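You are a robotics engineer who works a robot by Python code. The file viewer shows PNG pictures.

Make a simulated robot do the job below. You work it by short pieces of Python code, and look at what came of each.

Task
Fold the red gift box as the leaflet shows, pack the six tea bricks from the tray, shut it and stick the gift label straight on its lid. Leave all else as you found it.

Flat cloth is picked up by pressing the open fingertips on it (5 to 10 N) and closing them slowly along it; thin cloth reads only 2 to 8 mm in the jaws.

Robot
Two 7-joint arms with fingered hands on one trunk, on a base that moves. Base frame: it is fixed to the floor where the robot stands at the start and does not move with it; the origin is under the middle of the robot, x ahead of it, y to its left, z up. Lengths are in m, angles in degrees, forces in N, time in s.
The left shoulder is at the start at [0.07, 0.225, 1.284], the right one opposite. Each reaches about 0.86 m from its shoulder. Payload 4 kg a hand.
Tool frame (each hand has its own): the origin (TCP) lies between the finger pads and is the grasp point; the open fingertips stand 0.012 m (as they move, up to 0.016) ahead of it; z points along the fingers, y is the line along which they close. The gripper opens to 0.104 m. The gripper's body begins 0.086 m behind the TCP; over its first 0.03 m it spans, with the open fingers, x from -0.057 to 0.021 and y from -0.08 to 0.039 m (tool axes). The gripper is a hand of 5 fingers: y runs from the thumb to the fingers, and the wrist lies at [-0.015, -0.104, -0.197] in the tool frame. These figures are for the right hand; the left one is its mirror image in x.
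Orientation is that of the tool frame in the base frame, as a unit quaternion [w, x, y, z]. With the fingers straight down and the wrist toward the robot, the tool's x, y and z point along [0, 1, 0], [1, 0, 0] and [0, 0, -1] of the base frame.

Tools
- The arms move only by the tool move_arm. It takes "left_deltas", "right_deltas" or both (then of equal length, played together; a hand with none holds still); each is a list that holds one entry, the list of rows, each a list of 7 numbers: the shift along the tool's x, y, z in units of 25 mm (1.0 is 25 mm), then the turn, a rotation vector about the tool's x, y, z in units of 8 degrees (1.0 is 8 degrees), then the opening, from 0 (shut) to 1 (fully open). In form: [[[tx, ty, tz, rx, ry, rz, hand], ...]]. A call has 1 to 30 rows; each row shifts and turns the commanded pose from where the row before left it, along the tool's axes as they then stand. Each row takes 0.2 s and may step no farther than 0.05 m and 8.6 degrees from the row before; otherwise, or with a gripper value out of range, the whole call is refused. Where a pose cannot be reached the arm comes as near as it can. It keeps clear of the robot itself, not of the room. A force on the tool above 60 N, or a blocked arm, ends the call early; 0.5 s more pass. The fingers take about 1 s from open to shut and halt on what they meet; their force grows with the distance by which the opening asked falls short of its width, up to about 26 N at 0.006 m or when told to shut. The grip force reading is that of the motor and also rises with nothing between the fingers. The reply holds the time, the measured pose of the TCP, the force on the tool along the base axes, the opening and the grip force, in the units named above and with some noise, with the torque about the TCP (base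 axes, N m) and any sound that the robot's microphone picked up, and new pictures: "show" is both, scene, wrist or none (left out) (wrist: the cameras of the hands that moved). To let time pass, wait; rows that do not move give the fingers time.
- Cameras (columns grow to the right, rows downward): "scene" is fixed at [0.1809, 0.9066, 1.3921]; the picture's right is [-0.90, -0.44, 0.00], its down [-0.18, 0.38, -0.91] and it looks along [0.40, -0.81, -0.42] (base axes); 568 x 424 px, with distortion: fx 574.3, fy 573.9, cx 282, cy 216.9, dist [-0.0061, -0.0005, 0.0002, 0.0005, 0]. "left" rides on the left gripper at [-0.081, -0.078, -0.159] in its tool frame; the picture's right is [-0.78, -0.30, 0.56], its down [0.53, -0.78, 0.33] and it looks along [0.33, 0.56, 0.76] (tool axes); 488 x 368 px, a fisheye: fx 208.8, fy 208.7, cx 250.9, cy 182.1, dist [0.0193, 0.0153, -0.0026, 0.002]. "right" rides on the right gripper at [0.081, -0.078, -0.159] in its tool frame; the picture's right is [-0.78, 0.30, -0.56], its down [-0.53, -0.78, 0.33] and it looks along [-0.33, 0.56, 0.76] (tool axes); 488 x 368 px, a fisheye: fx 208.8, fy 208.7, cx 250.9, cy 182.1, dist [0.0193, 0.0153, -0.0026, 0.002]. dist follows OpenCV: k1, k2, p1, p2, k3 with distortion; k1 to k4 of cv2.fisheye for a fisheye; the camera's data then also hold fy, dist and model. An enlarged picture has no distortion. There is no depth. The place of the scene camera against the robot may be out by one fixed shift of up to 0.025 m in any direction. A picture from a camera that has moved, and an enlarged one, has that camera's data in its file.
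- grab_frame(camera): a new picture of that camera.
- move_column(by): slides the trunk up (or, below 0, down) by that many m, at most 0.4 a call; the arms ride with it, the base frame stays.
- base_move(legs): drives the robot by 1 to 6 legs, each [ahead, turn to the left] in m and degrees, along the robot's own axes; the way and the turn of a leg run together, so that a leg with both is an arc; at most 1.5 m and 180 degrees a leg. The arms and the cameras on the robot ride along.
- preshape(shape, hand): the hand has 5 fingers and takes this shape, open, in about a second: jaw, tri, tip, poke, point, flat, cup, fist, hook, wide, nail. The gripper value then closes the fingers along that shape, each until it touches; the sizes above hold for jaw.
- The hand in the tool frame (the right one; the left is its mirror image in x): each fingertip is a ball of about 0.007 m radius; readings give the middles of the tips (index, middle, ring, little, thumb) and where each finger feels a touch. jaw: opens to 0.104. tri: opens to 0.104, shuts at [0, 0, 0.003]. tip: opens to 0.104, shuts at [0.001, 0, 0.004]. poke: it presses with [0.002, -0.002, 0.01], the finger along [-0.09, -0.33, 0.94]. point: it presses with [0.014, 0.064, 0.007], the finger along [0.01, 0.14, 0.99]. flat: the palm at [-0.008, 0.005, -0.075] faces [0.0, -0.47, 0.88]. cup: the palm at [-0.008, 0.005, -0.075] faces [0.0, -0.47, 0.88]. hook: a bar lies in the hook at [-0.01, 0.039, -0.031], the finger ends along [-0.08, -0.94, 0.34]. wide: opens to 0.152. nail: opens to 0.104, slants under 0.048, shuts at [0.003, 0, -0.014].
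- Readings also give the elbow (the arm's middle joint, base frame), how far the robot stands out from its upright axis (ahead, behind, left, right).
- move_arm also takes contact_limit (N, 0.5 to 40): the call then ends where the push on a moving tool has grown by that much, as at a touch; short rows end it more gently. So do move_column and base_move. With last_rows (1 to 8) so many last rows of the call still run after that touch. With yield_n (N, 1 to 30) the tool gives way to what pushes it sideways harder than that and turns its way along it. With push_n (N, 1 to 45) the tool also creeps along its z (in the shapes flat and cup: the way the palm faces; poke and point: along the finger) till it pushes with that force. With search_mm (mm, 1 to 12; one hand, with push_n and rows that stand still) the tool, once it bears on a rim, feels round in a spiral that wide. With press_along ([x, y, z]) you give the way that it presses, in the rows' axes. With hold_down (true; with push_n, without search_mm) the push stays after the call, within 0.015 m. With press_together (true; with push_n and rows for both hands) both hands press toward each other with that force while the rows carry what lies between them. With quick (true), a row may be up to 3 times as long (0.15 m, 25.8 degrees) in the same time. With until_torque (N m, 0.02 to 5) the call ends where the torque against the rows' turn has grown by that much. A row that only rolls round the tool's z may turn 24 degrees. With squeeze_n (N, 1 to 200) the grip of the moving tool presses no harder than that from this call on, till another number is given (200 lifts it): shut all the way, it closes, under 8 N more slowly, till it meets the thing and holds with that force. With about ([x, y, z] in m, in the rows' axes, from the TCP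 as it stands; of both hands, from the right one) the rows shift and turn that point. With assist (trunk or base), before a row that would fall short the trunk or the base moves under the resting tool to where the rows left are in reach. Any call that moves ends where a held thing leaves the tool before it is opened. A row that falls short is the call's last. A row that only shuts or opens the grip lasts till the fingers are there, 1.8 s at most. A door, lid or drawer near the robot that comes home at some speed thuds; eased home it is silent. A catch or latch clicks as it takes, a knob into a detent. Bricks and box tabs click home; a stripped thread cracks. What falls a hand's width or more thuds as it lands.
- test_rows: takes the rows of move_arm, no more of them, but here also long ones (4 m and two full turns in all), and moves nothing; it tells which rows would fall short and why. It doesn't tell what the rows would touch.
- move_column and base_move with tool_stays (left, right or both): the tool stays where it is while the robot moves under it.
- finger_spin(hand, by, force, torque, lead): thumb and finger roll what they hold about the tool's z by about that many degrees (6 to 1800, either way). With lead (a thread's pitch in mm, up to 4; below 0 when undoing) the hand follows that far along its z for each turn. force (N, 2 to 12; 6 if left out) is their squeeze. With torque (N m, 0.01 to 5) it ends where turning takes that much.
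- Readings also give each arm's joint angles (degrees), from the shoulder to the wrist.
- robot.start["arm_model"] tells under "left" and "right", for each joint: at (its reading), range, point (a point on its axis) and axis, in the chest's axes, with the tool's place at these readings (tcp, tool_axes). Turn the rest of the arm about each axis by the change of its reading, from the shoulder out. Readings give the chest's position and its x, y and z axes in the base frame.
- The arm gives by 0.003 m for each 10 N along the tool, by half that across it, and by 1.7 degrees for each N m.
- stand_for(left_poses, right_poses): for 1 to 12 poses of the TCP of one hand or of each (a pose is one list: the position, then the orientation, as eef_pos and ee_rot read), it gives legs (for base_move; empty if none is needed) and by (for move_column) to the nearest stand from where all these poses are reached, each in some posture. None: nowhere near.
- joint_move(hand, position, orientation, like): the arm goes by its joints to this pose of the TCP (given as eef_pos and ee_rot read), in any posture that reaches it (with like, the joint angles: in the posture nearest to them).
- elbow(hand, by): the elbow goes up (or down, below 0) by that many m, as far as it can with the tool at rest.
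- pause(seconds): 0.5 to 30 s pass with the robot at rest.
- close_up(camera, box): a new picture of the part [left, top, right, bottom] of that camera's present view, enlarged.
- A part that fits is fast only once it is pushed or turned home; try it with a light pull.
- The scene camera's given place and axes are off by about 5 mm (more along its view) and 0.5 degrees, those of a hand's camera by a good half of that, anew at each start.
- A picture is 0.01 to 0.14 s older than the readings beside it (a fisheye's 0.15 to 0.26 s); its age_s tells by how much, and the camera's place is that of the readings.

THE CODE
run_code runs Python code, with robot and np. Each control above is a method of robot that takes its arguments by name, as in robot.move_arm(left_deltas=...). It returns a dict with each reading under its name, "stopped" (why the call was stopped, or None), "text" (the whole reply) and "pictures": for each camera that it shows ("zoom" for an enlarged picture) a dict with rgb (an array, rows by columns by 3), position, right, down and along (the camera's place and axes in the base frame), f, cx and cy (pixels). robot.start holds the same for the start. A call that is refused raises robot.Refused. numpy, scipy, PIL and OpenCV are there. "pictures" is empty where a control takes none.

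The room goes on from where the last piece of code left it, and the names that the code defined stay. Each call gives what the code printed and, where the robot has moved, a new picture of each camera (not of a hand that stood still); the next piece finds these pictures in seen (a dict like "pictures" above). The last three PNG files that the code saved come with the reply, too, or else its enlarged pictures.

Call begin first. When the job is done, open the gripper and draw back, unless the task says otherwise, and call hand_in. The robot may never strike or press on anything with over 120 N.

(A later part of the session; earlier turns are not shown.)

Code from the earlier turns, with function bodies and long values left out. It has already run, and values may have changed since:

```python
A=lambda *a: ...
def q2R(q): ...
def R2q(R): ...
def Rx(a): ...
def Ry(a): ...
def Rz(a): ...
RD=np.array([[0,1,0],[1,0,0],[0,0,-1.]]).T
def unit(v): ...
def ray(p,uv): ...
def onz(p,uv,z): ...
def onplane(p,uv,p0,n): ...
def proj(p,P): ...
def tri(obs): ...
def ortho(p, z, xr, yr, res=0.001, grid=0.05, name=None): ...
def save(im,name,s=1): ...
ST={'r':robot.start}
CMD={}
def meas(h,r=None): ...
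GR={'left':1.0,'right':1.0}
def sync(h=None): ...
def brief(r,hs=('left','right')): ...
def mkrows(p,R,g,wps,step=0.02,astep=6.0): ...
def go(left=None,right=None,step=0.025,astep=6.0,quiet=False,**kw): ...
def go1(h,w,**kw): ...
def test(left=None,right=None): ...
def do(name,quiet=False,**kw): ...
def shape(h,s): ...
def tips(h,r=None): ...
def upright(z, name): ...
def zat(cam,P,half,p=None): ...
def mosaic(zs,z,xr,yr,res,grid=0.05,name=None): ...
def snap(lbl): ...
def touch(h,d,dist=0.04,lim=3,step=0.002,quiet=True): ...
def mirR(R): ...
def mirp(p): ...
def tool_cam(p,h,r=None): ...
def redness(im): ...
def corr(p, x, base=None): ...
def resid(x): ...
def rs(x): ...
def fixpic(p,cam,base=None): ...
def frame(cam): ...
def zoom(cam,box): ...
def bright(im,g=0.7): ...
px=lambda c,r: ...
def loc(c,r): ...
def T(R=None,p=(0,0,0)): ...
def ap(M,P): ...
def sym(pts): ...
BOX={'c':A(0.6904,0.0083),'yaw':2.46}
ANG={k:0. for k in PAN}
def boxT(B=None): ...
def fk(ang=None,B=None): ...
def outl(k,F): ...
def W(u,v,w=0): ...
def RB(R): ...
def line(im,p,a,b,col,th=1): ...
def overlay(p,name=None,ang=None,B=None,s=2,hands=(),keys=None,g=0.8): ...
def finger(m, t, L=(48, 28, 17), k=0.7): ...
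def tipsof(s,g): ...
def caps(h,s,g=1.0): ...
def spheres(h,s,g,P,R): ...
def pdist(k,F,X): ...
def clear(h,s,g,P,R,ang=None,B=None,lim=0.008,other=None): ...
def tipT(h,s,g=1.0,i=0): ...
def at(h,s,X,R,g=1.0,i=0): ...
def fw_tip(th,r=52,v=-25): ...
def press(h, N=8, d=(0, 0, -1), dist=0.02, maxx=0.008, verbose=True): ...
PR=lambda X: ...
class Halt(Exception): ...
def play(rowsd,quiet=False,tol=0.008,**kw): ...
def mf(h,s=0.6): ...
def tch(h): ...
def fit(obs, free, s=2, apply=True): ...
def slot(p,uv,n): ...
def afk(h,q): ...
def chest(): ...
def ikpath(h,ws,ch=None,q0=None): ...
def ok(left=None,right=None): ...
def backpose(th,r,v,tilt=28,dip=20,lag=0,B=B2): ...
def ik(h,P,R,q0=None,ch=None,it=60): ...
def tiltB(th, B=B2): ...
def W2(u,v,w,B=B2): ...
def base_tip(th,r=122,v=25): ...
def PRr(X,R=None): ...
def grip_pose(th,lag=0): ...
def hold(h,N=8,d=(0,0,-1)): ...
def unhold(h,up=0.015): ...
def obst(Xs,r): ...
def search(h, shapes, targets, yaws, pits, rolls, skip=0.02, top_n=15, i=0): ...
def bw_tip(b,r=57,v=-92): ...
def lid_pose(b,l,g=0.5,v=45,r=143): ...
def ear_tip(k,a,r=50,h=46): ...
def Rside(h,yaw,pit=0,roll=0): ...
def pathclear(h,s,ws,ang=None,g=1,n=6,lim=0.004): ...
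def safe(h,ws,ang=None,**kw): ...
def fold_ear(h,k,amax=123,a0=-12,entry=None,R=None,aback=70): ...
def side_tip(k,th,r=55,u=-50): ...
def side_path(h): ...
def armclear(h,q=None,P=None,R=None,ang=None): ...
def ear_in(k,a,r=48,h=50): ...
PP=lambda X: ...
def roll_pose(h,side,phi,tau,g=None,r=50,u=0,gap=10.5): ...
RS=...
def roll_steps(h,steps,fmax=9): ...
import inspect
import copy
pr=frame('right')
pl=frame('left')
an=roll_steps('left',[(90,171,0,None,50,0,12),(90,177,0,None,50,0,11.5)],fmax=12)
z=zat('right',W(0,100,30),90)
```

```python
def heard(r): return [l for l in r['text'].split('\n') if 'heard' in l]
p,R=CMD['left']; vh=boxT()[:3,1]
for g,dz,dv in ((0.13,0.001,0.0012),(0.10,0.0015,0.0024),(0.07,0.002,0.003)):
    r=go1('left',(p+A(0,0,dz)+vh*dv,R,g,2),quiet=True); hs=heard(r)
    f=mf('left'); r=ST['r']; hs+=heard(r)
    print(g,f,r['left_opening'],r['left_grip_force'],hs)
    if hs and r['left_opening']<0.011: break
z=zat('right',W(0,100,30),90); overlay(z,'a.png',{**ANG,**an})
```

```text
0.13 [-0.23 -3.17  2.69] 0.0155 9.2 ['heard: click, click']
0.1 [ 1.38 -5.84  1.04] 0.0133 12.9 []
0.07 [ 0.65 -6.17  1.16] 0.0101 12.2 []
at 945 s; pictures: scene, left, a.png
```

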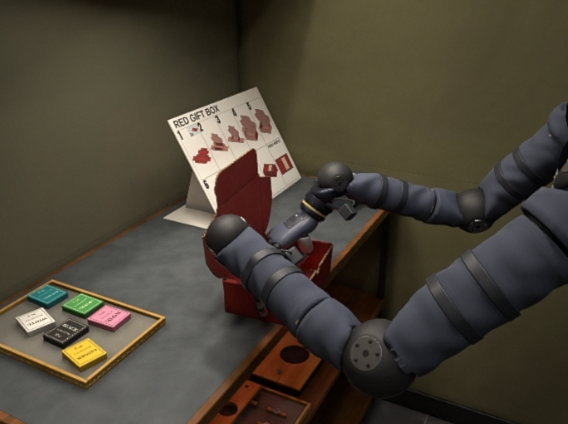

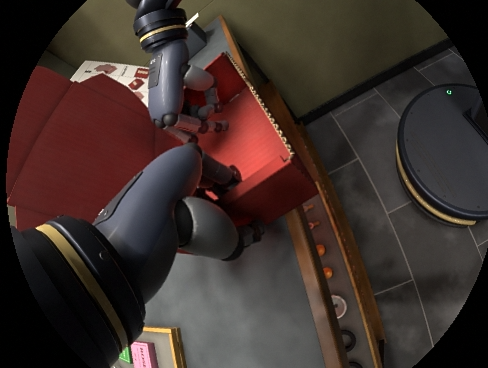

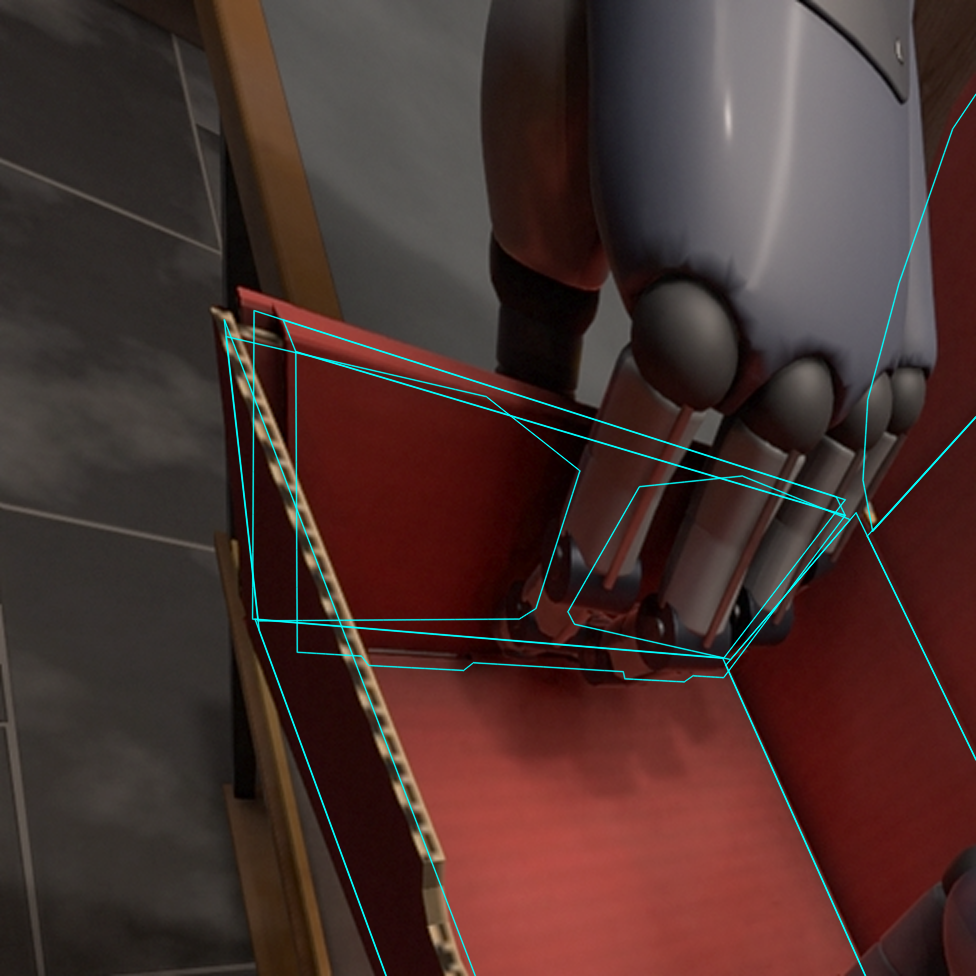

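```python
p,R=CMD['left']
r=go1('left',(p-vh*0.002,R,0.35,5),quiet=True); print(heard(r))
r=go1('left',(p-vh*0.002+A(0,0,0.10),R,0.35),step=0.012,quiet=True); print(heard(r))
ANG.update(SL=90,sL=90,IL=90,F=88,B=88,eFL=90,eFR=90,eBL=90,eBR=90)
z=zat('right',W(0,100,30),90)
z=zat('right',W(-35,102,3),30)
z=zat('right',W(35,102,3),30)
```

```text
[]
[]
at 950 s; pictures: scene, left, 1155_zoom.png, 1157_zoom.png, 1159_zoom.png
```

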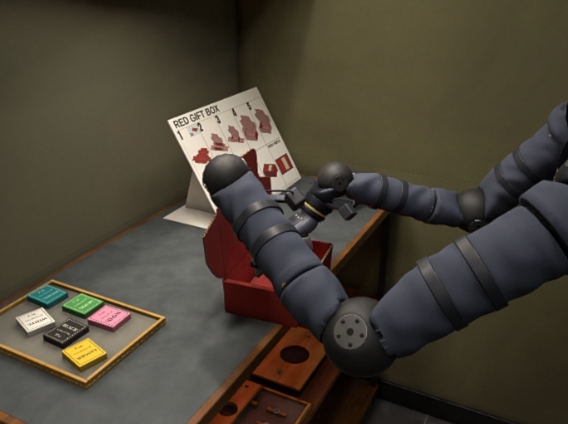

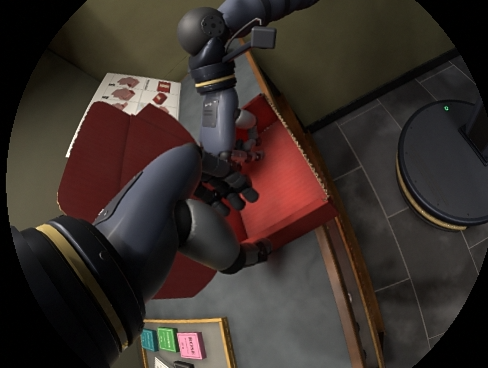

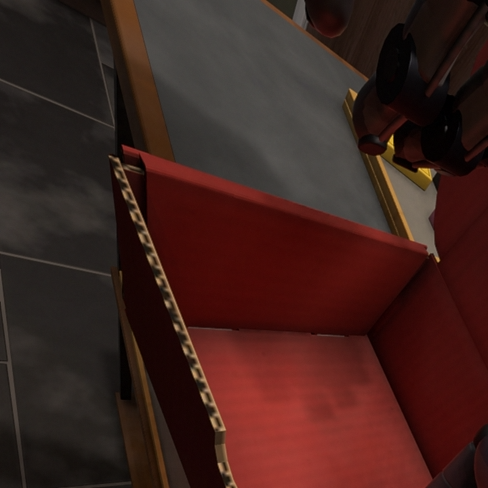

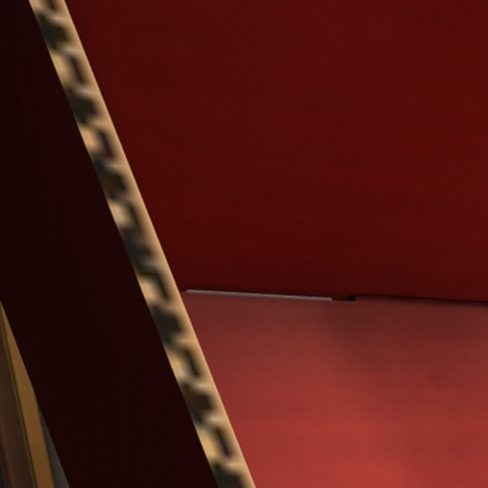

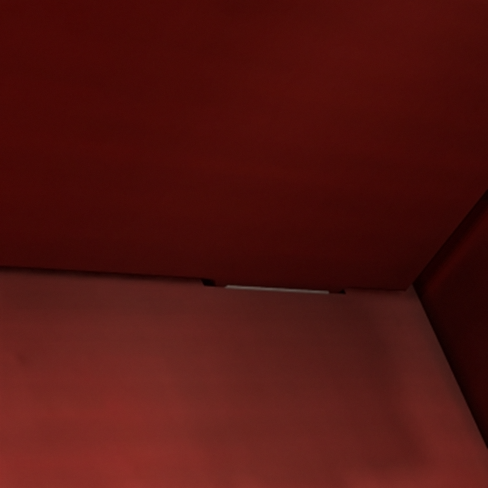

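```python
unhold('right',0.015)
p,R=CMD['right']
safe('right',[(p+A(0,0,0.10),R),(p+A(-0.06,-0.14,0.14),R)])
pl=frame('left'); overlay(pl,'a.png'); pr=frame('right'); overlay(pr,'b.png')
```

```text
at 954 s; pictures: scene, right, a.png, b.png
```

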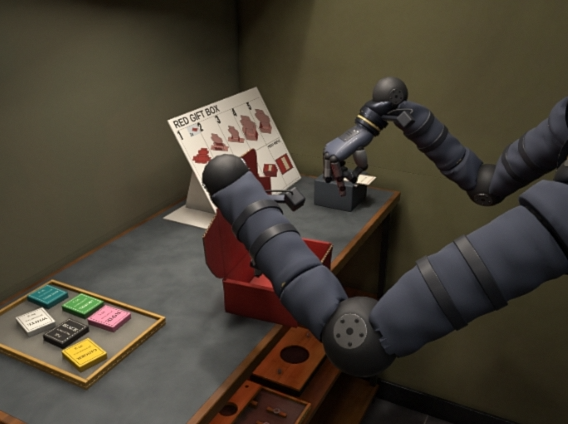

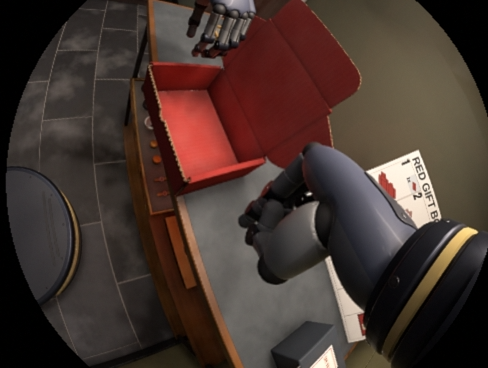

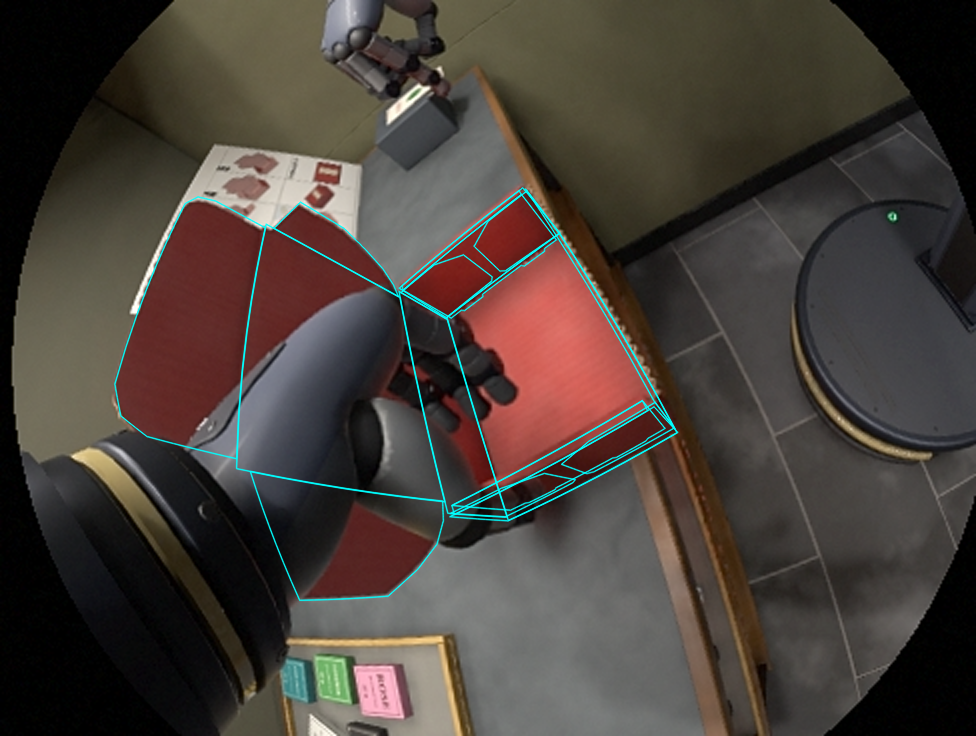

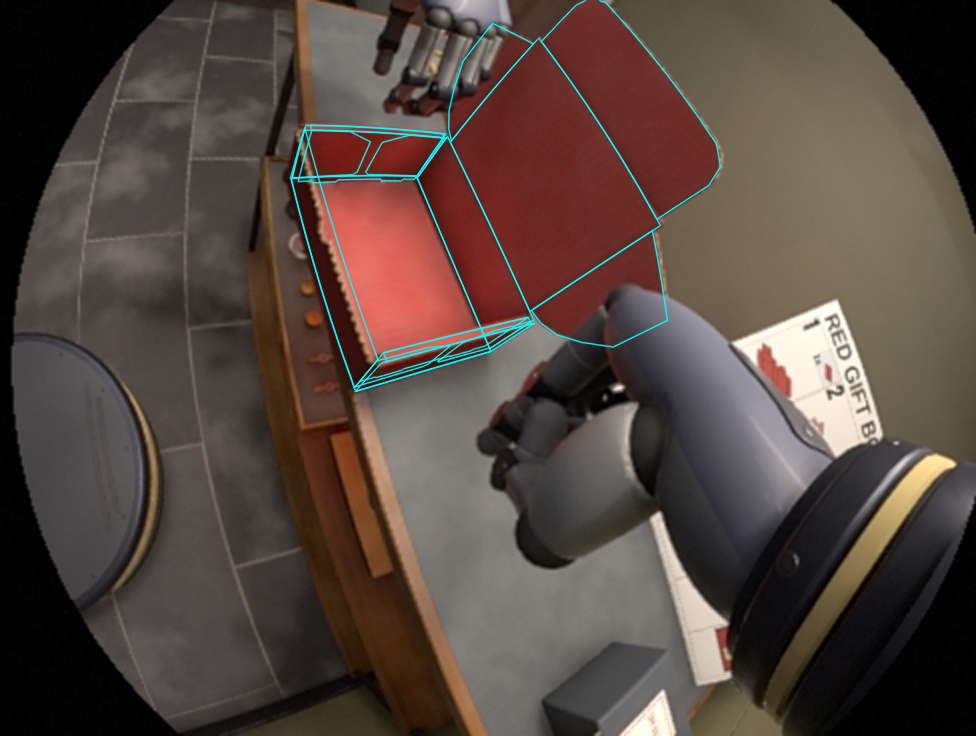

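```python
Rg=Rside('left',-90); Pg=W(-11,105.3,42)
print(clear('left','jaw',0.35,Pg,Rg))
safe('left',[(Pg+A(0,0,0.05),Rg,0.35),(Pg,Rg,0.35)])
r=go1('left',(Pg,Rg,0.0,1),quiet=True,squeeze_n=10); print(mf('left')); brief(ST['r'],('left',))
T0=boxT().copy(); Bn={'c':A(0.70,0.02),'yaw':0.0}
Bo=copy.deepcopy(BOX); BOX.update(Bn); P1=W(-11,105.3,42); R1=Rside('left',-90); BOX.update(Bo)
print(P1, ok(left=[(P1,R1,0.0)]))
go1('left',(P1+A(0,0,0.0005),R1,0.0),step=0.006,astep=1,quiet=True); print(mf('left'))
BOX.update(Bn)
pr=frame('right'); overlay(pr,'b.png')
```

```text
{}
[-0.16  0.    0.9 ]
t=958.5 stop=None
 L p=[0.6094 0.124  0.8223] z=[ 0. -0. -1.] y=[ 0.1 -1.   0. ] F=[0.2, 0.7, 1.5] op=0.0046 gf=10.7
   | left_mean force: [-0.16, 0.0, 0.9]
   | left_touch: [[-0.0066, 0.002, 0.0038], [0.0109, 0.0012, 0.0036], [0.0283, 0.0008, 0.0017], [0.0422, 0.0008, -0.012], [0.0, -0.0078, 0.0033]]
   | right_mean force: [0.07, -0.23, 0.08]
[0.689  0.1253 0.824 ] True
[-0.22 -0.08  0.71]
at 962 s; pictures: scene, left, b.png
```

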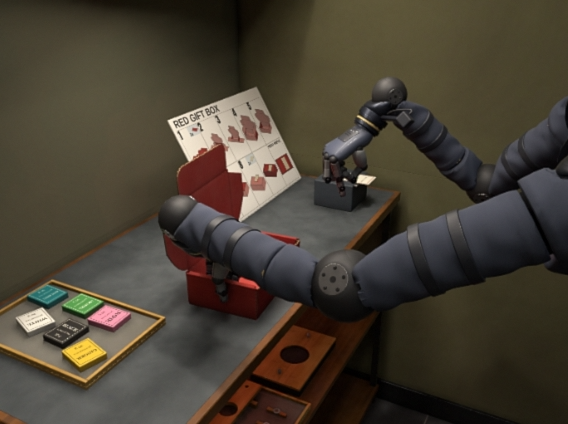

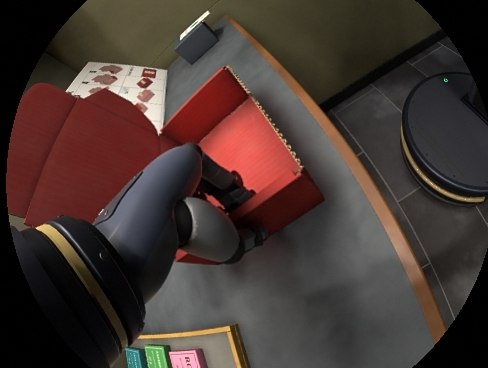

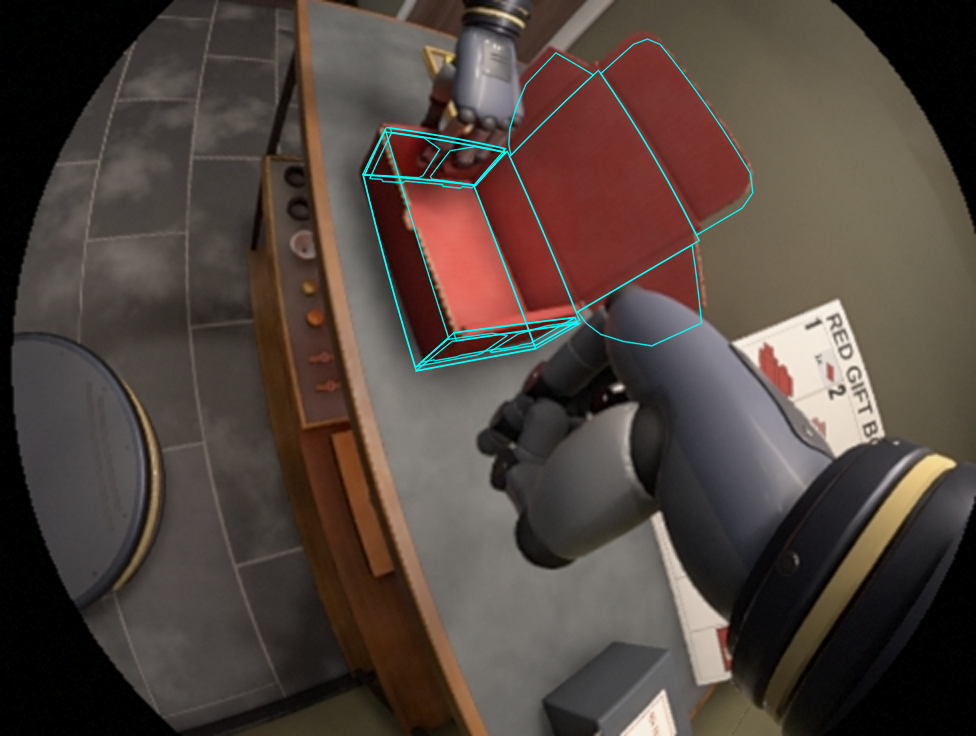

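```python
p,R=CMD['left']
go1('left',(p,R,0.35,5),quiet=True); go1('left',(p+A(-0.01,0,0.09),R,0.35),step=0.015,quiet=True)
pl=frame('left'); pr=frame('right'); overlay(pl,'a.png'); overlay(pr,'b.png')
Rv=Rz(-20)@RD
ws=[(A(0.70,0.30,0.96),Rz(-60)@RD,1.0),(A(0.76,0.33,0.90),Rv,1.0)]
print(ok(left=ws),pathclear('left','jaw',ws,None,0.35))
```

```text
True True
at 966 s; pictures: scene, left, a.png, b.png
```

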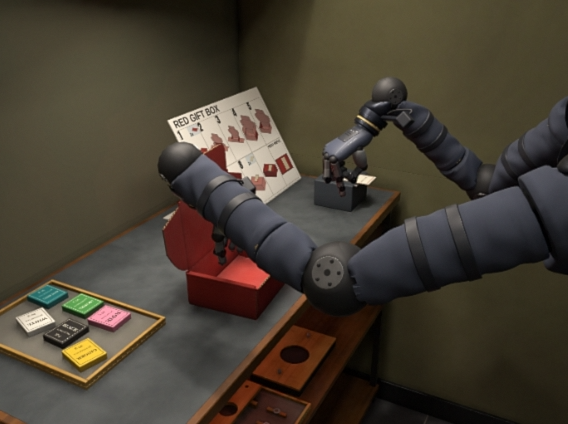

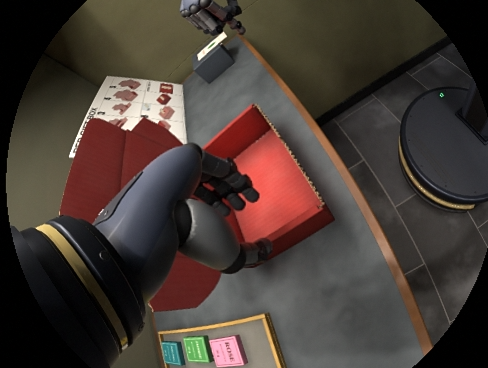

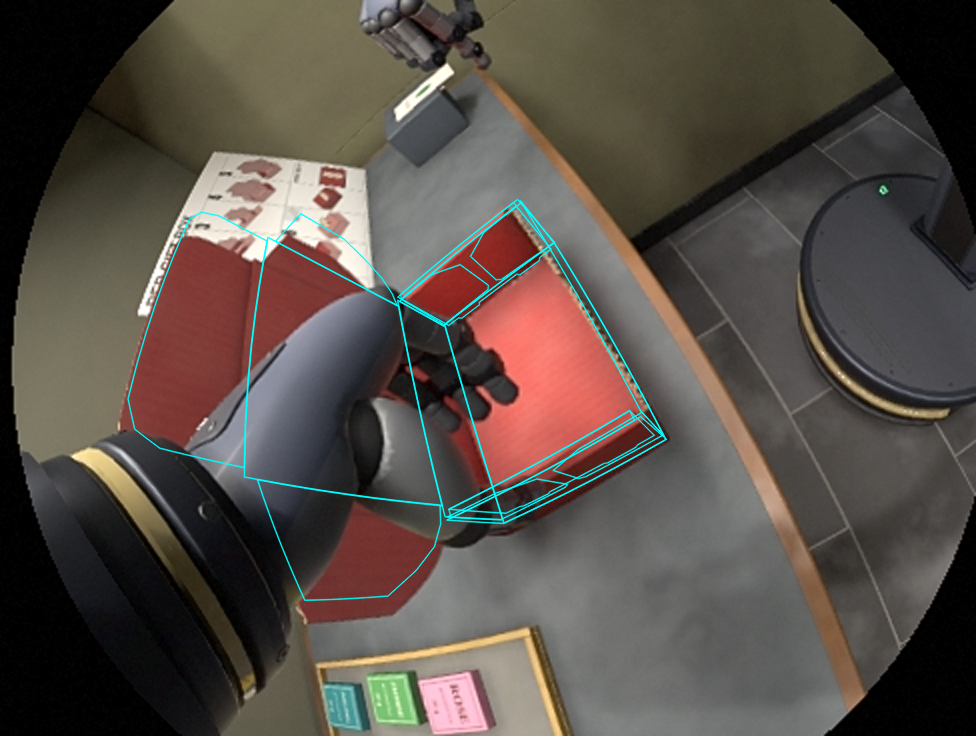

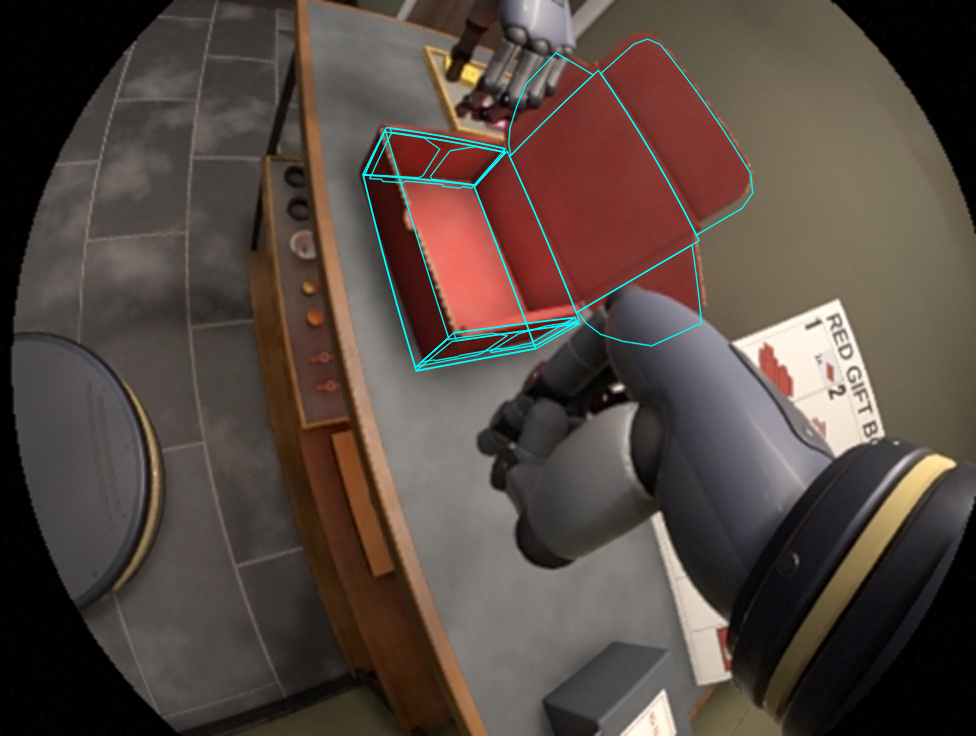

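```python
safe('left',ws); do('pause',quiet=True,seconds=0.6)
v1=frame('left'); z1=zat('left',A(0.92,0.31,0.80),110)
print(z1['position'])
save(z1['rgb'],'a.png',2); save(v1['rgb'],'b.png',2)
```

```text
[0.6569 0.2817 1.0529]
at 970 s; pictures: scene, left, a.png, b.png
```

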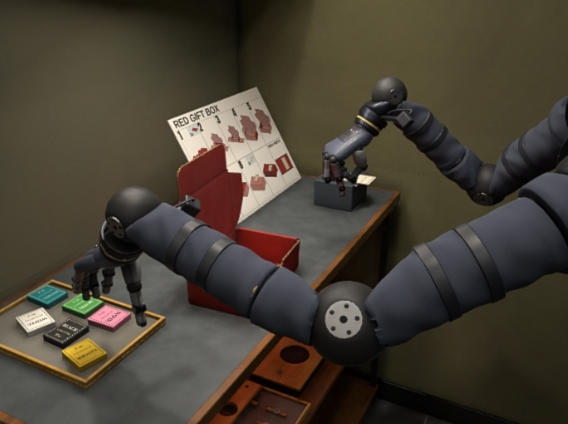

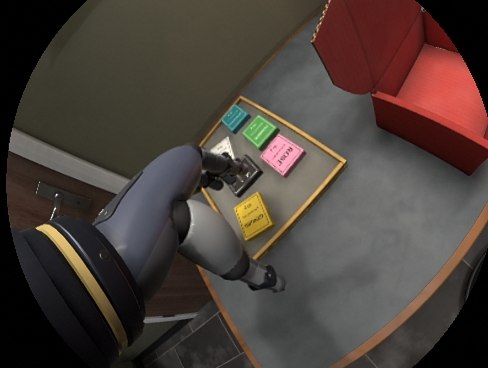

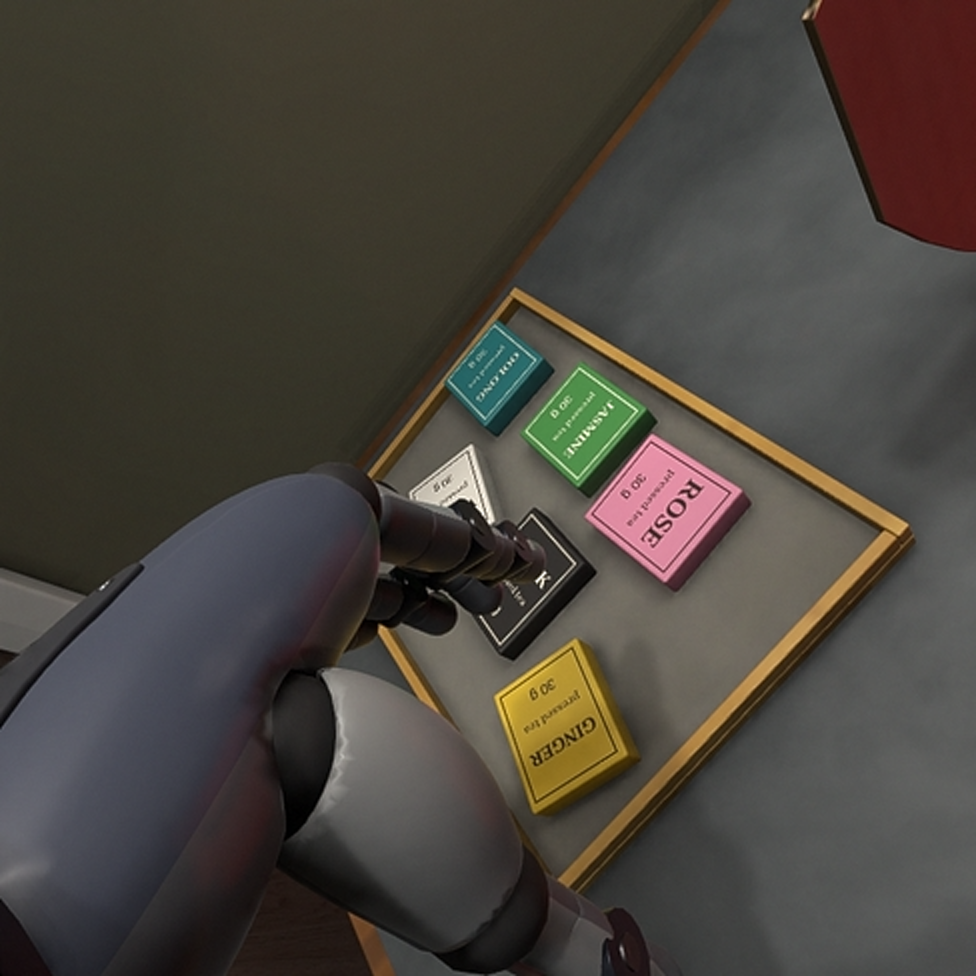

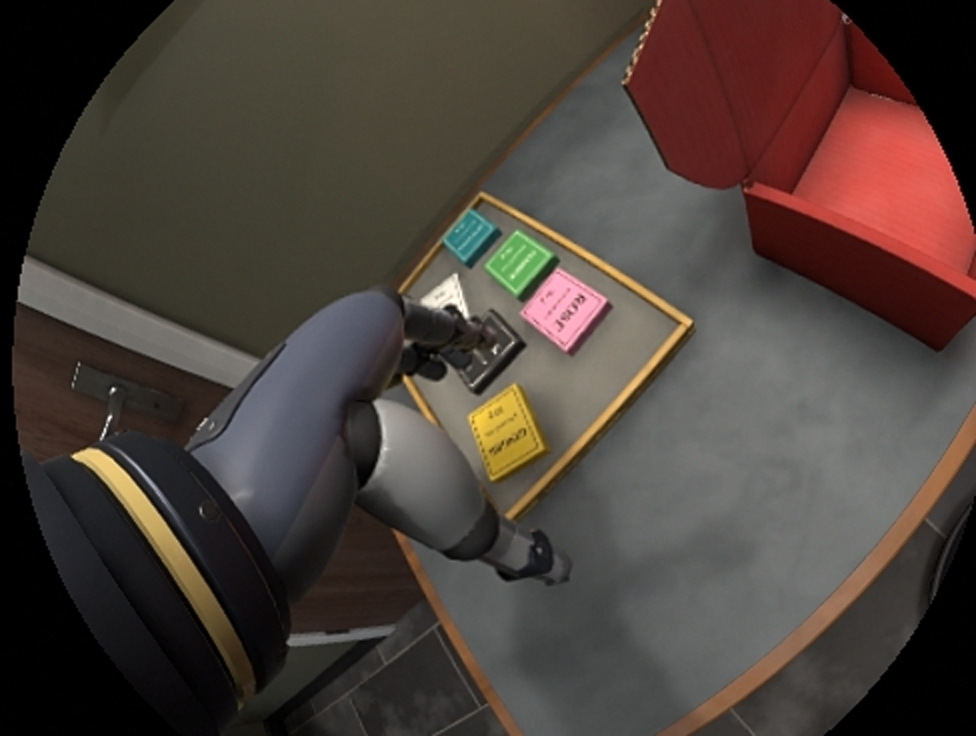

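```python
safe('right',[(A(0.50,-0.33,1.0),CMD['right'][1])])
safe('left',[(A(0.66,0.42,0.93),Rv,1.0)])
r=do('base_move',quiet=True,legs=[[0.18,0.0]]); sync(); print(r['text'][:200]); print({k:v for k,v in r.items() if 'base' in k or 'chest' in k or 'stands' in k})
do('pause',quiet=True,seconds=0.6)
v2=frame('left'); z2=zat('left',A(0.93,0.31,0.80),120)
print(z2['position'],CMD['left'][0])
save(z2['rgb'],'a.png',2)
```

```text
t: 977.9
left_eef_pos: [0.8362, 0.4219, 0.9269]
left_ee_rot: [0.003, 0.818, 0.576, 0.001]
left_force: [0.0, 0.1, 0.3]
left_torque: [-0.03, -0.03, 0.03]
left_opening: 0.0969
left_grip_force: 0.1
left_s
{'stands out': [0.686, 0.27, 0.546, 0.554], 'chest position': [0.2262, -0.001, 1.1695], 'chest axes': [[1.0, -0.0002, 0.0024], [0.0002, 1.0, 0.0], [-0.0024, 0.0, 1.0]]}
[0.7374 0.3719 1.0828] [0.8362 0.4219 0.9269]
at 979 s; pictures: scene, right, left, a.png
```

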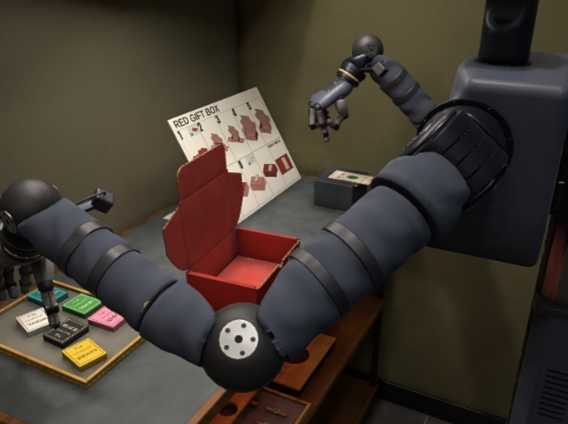

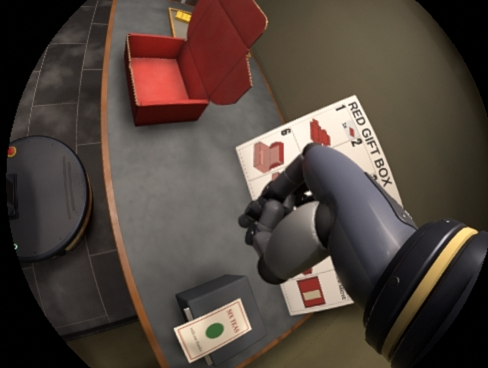

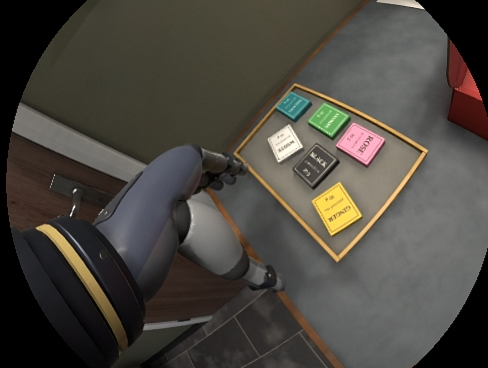

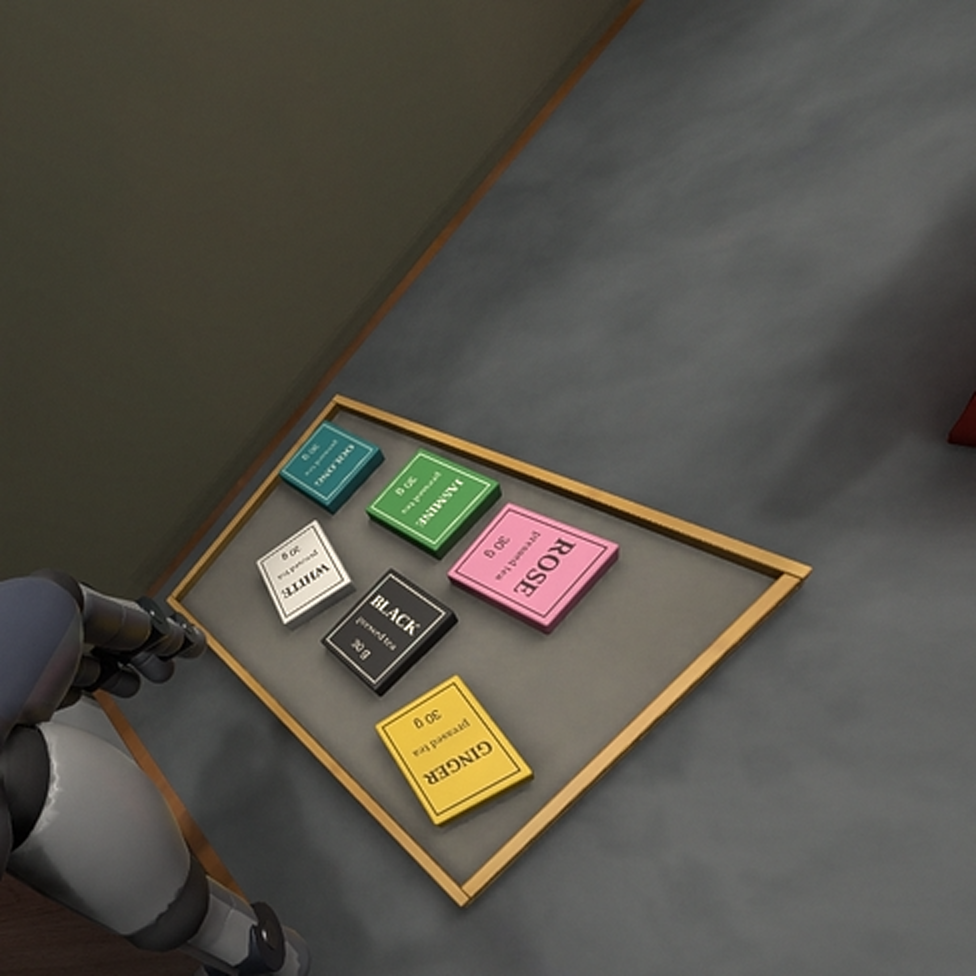

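```python
pairs={'rose tl':((654,435),(510,503)),'rose r':((746,492),(620,541)),'rose b':((670,583),(547,624)),'rose l':((586,514),(448,573)),
'ging t':((579,639),(457,676)),'ging l':((494,696),(375,723)),'ging b':((535,813),(440,824)),'ging r':((631,757),(531,773)),
'jas t':((584,363),(424,447)),'jas l':((521,431),(367,509)),'tray c':((909,525),(812,569)),'tray far':((515,288),(336,394)),'rose botm':((676,592),(549,634))}
for k,(a,b) in pairs.items():
    print(k,tri([(z1,A(*a)/2-0.25),(z2,A(*b)/2-0.25)]))
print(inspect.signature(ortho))
```

```text
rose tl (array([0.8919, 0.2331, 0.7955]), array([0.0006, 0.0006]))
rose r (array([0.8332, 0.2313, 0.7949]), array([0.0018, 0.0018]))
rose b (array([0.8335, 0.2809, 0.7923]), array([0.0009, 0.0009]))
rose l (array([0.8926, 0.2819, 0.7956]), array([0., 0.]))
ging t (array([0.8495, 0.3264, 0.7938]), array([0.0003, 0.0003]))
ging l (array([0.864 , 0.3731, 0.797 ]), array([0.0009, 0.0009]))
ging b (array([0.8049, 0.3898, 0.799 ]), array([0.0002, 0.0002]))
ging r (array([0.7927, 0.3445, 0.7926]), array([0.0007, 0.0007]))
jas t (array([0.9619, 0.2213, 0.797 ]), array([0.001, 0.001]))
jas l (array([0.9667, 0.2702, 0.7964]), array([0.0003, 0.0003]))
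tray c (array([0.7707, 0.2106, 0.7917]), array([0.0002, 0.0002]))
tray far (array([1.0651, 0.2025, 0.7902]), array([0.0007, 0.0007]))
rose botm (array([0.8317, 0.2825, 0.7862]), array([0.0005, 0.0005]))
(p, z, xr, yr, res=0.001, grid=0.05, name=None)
at 979 s; pictures: none, as the robot has not moved
```

```python
zs=[zat('left',A(x,y,0.796),45) for x,y in ((0.83,0.36),(0.86,0.26),(0.935,0.25),(1.02,0.25),(0.98,0.33),(0.91,0.34),(0.9,0.41),(1.02,0.40),(0.8,0.27))]
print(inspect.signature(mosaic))
mosaic(zs,0.796,(0.75,1.09),(0.18,0.46),0.00033,'m.png')
z=zat('left',A(0.863,0.27,0.79),35); save(z['rgb'],'r.png',2); zr=z
```

```text
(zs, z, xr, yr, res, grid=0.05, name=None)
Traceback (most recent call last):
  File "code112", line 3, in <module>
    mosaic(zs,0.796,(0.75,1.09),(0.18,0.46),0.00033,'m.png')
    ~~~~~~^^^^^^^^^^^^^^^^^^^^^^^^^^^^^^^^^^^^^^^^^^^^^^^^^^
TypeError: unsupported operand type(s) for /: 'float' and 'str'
at 981 s; pictures: 1213_zoom.png, 1215_zoom.png, 1217_zoom.png
```

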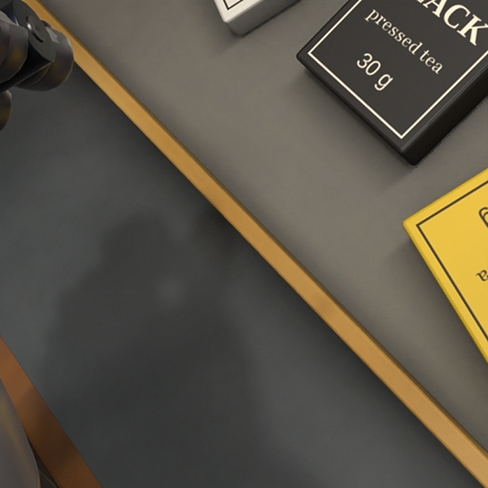

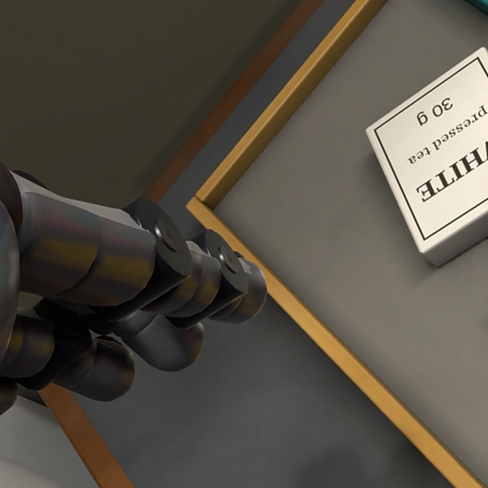

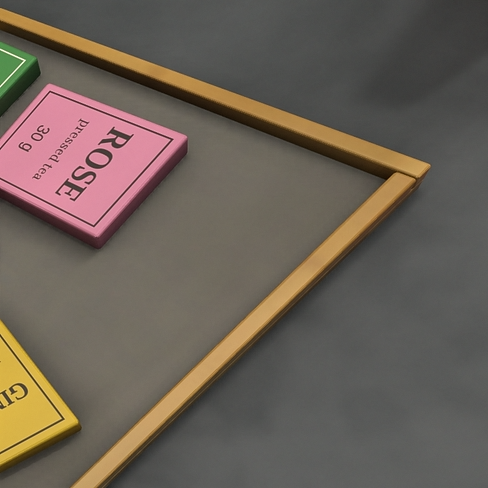

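```python
mosaic(zs,0.796,(0.75,1.09),(0.18,0.46),0.00033,name='m.png')
z=zat('left',A(0.863,0.27,0.79),35); save(z['rgb'],'r.png',2); zr=z
```

```text
at 983 s; pictures: m.png, r.png
```

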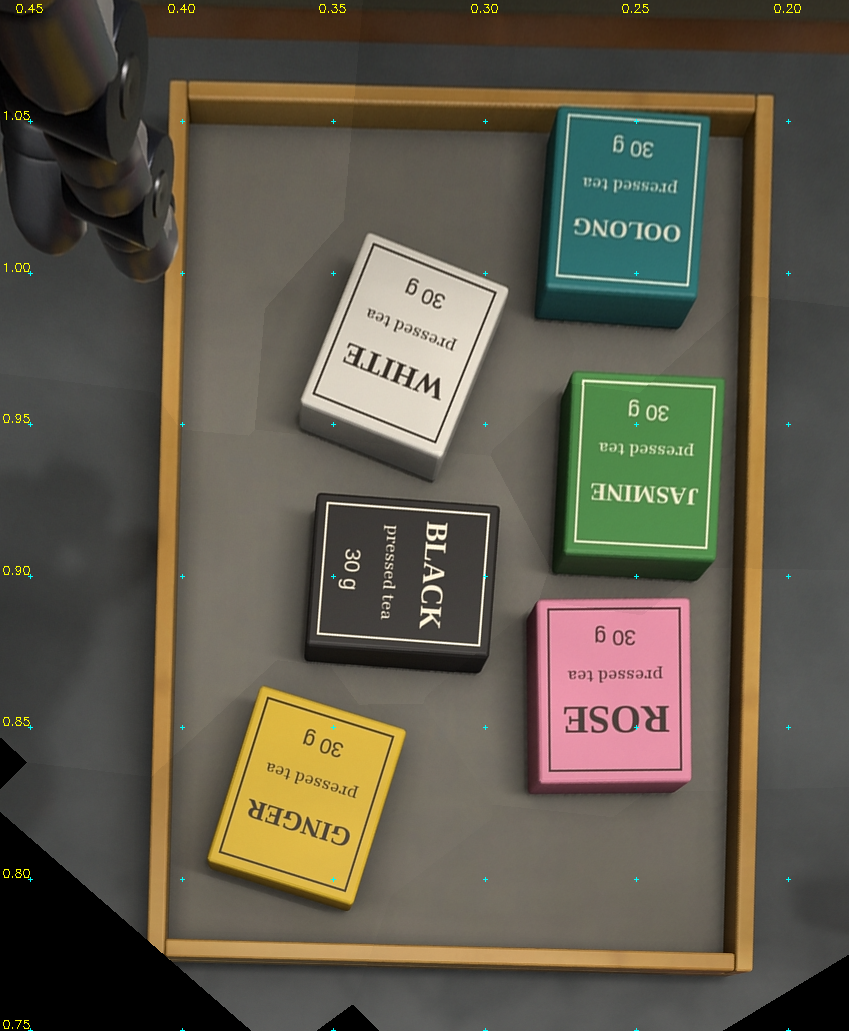

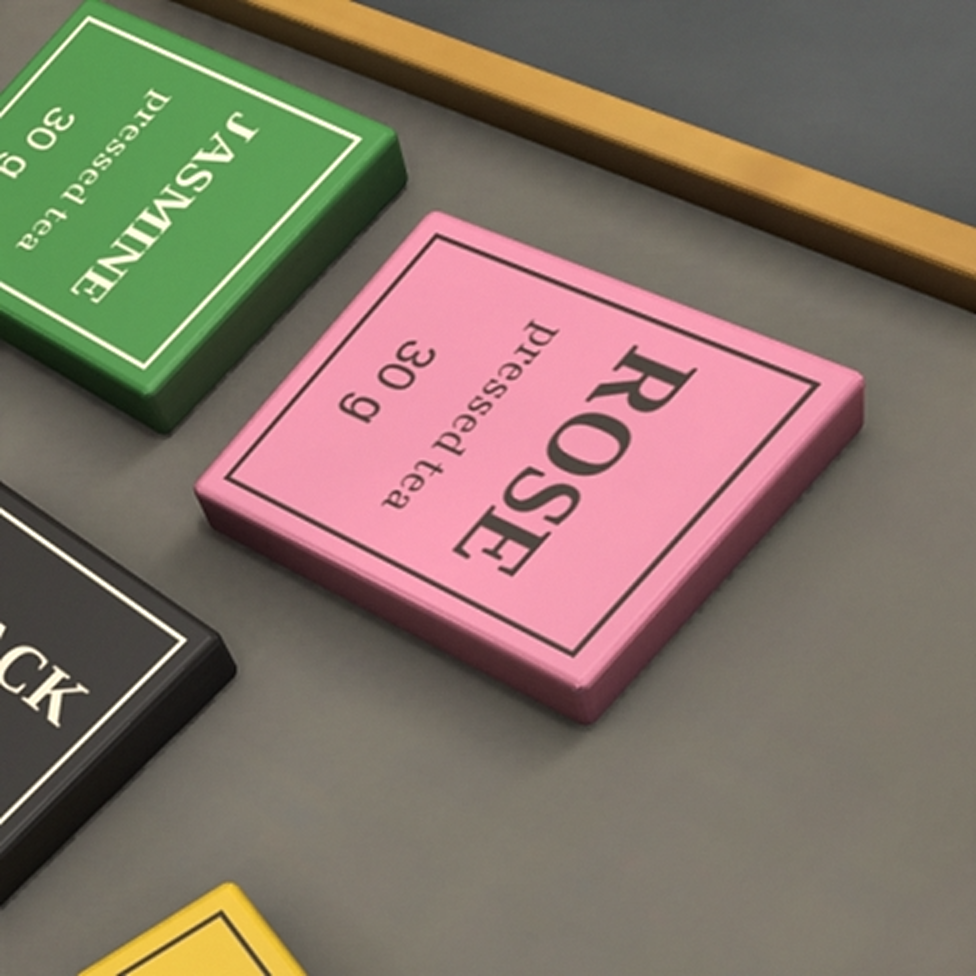

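```python
BR={'rose':(0.8622,0.2572,0.0),'jasmine':(0.9362,0.2474,-2.6),'oolong':(1.0235,0.2528,-4),'white':(0.9765,0.3262,-22),'black':(0.9004,0.3272,-94.1),'ginger':(0.8277,0.3587,-16.9)}
for k,(x,y,a) in BR.items():
    for nm,ya in (('long',a),('across',a-90 if a>-60 else a+90)):
        R=Rz(ya)@RD
        print(k,nm,round(ya),ok(left=[(A(x,y,0.90),R),(A(x,y,0.795),R)]))
pr=frame('right'); overlay(pr,'a.png')
zb=zat('right',W(0,0,50),75); overlay(zb,'b.png'); save(bright(zb['rgb']),'c.png',2)
```

```text
rose long 0 True
rose across -90 True
jasmine long -3 True
left hand would fall short: row 1, 2 (row 1: joint 4 at its end (1 is at the shoulder); short by 0.036 m and 13.0 degrees; no clear posture reaches the last pose from here; it does with the base 0.1 m ahead and 0.0 to the left and the trunk moved by -0.15; with assist the robot looks for a place from which the rows are in reach)
left fingertips at the last pose, as now bent (base frame): [[0.929, 0.188, 0.79], [0.947, 0.187, 0.79], [0.964, 0.186, 0.792], [0.979, 0.188, 0.812], [0.941, 0.307, 0.793]]
jasmine across -93 False
left hand would fall short: row 2 (row 2: the arm is stretched; short by 0.035 m and 0.0 degrees; the last pose is in reach with the trunk moved by -0.05 m; with assist the robot looks for a place from which the rows are in reach)
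left fingertips at the last pose, as now bent (base frame): [[1.084, 0.241, 0.79], [1.086, 0.259, 0.79], [1.088, 0.276, 0.792], [1.086, 0.291, 0.812], [0.966, 0.256, 0.792]]
oolong long -4 False
left hand would fall short: row 1, 2 (row 1: the arm is stretched; short by 0.113 m and 33.0 degrees; no clear posture reaches the last pose from here; it does with the base 0.2 m ahead and 0.0 to the left; with assist the robot looks for a place from which the rows are in reach)
left fingertips at the last pose, as now bent (base frame): [[1.015, 0.194, 0.79], [1.033, 0.193, 0.79], [1.05, 0.19, 0.792], [1.065, 0.192, 0.812], [1.03, 0.312, 0.792]]
oolong across -94 False
white long -22 True
left hand would fall short: row 1, 2 (row 1: the arm is stretched; short by 0.082 m and 44.0 degrees; no clear posture reaches the last pose from here; it does with the base 0.2 m ahead and 0.0 to the left; with assist the robot looks for a place from which the rows are in reach)
left fingertips at the last pose, as now bent (base frame): [[0.95, 0.273, 0.79], [0.967, 0.267, 0.79], [0.982, 0.259, 0.792], [0.997, 0.257, 0.812], [1.001, 0.381, 0.793]]
white across -112 False
left hand would fall short: row 1, 2 (row 1: the arm is stretched; short by 0.017 m and 10.0 degrees; no clear posture reaches the last pose from here; it does with the base 0.1 m ahead and 0.0 to the left; it does with the tool turned by [20.0, -23.0, 0.0] degrees about the base axes; with assist the robot looks for a place from which the rows are in reach)
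left fingertips at the last pose, as now bent (base frame): [[0.892, 0.268, 0.791], [0.91, 0.267, 0.79], [0.926, 0.265, 0.792], [0.942, 0.267, 0.812], [0.907, 0.386, 0.793]]
black long -94 False
black across -4 True
ginger long -17 True
left hand would fall short: row 2 (row 2: the arm is stretched; short by 0.011 m and 0.0 degrees; the last pose is in reach with the trunk moved by -0.05 m; with assist the robot looks for a place from which the rows are in reach)
left fingertips at the last pose, as now bent (base frame): [[0.806, 0.304, 0.791], [0.823, 0.298, 0.791], [0.839, 0.293, 0.793], [0.855, 0.291, 0.813], [0.847, 0.415, 0.793]]
ginger across -107 False
at 985 s; pictures: scene, a.png, b.png, c.png
```

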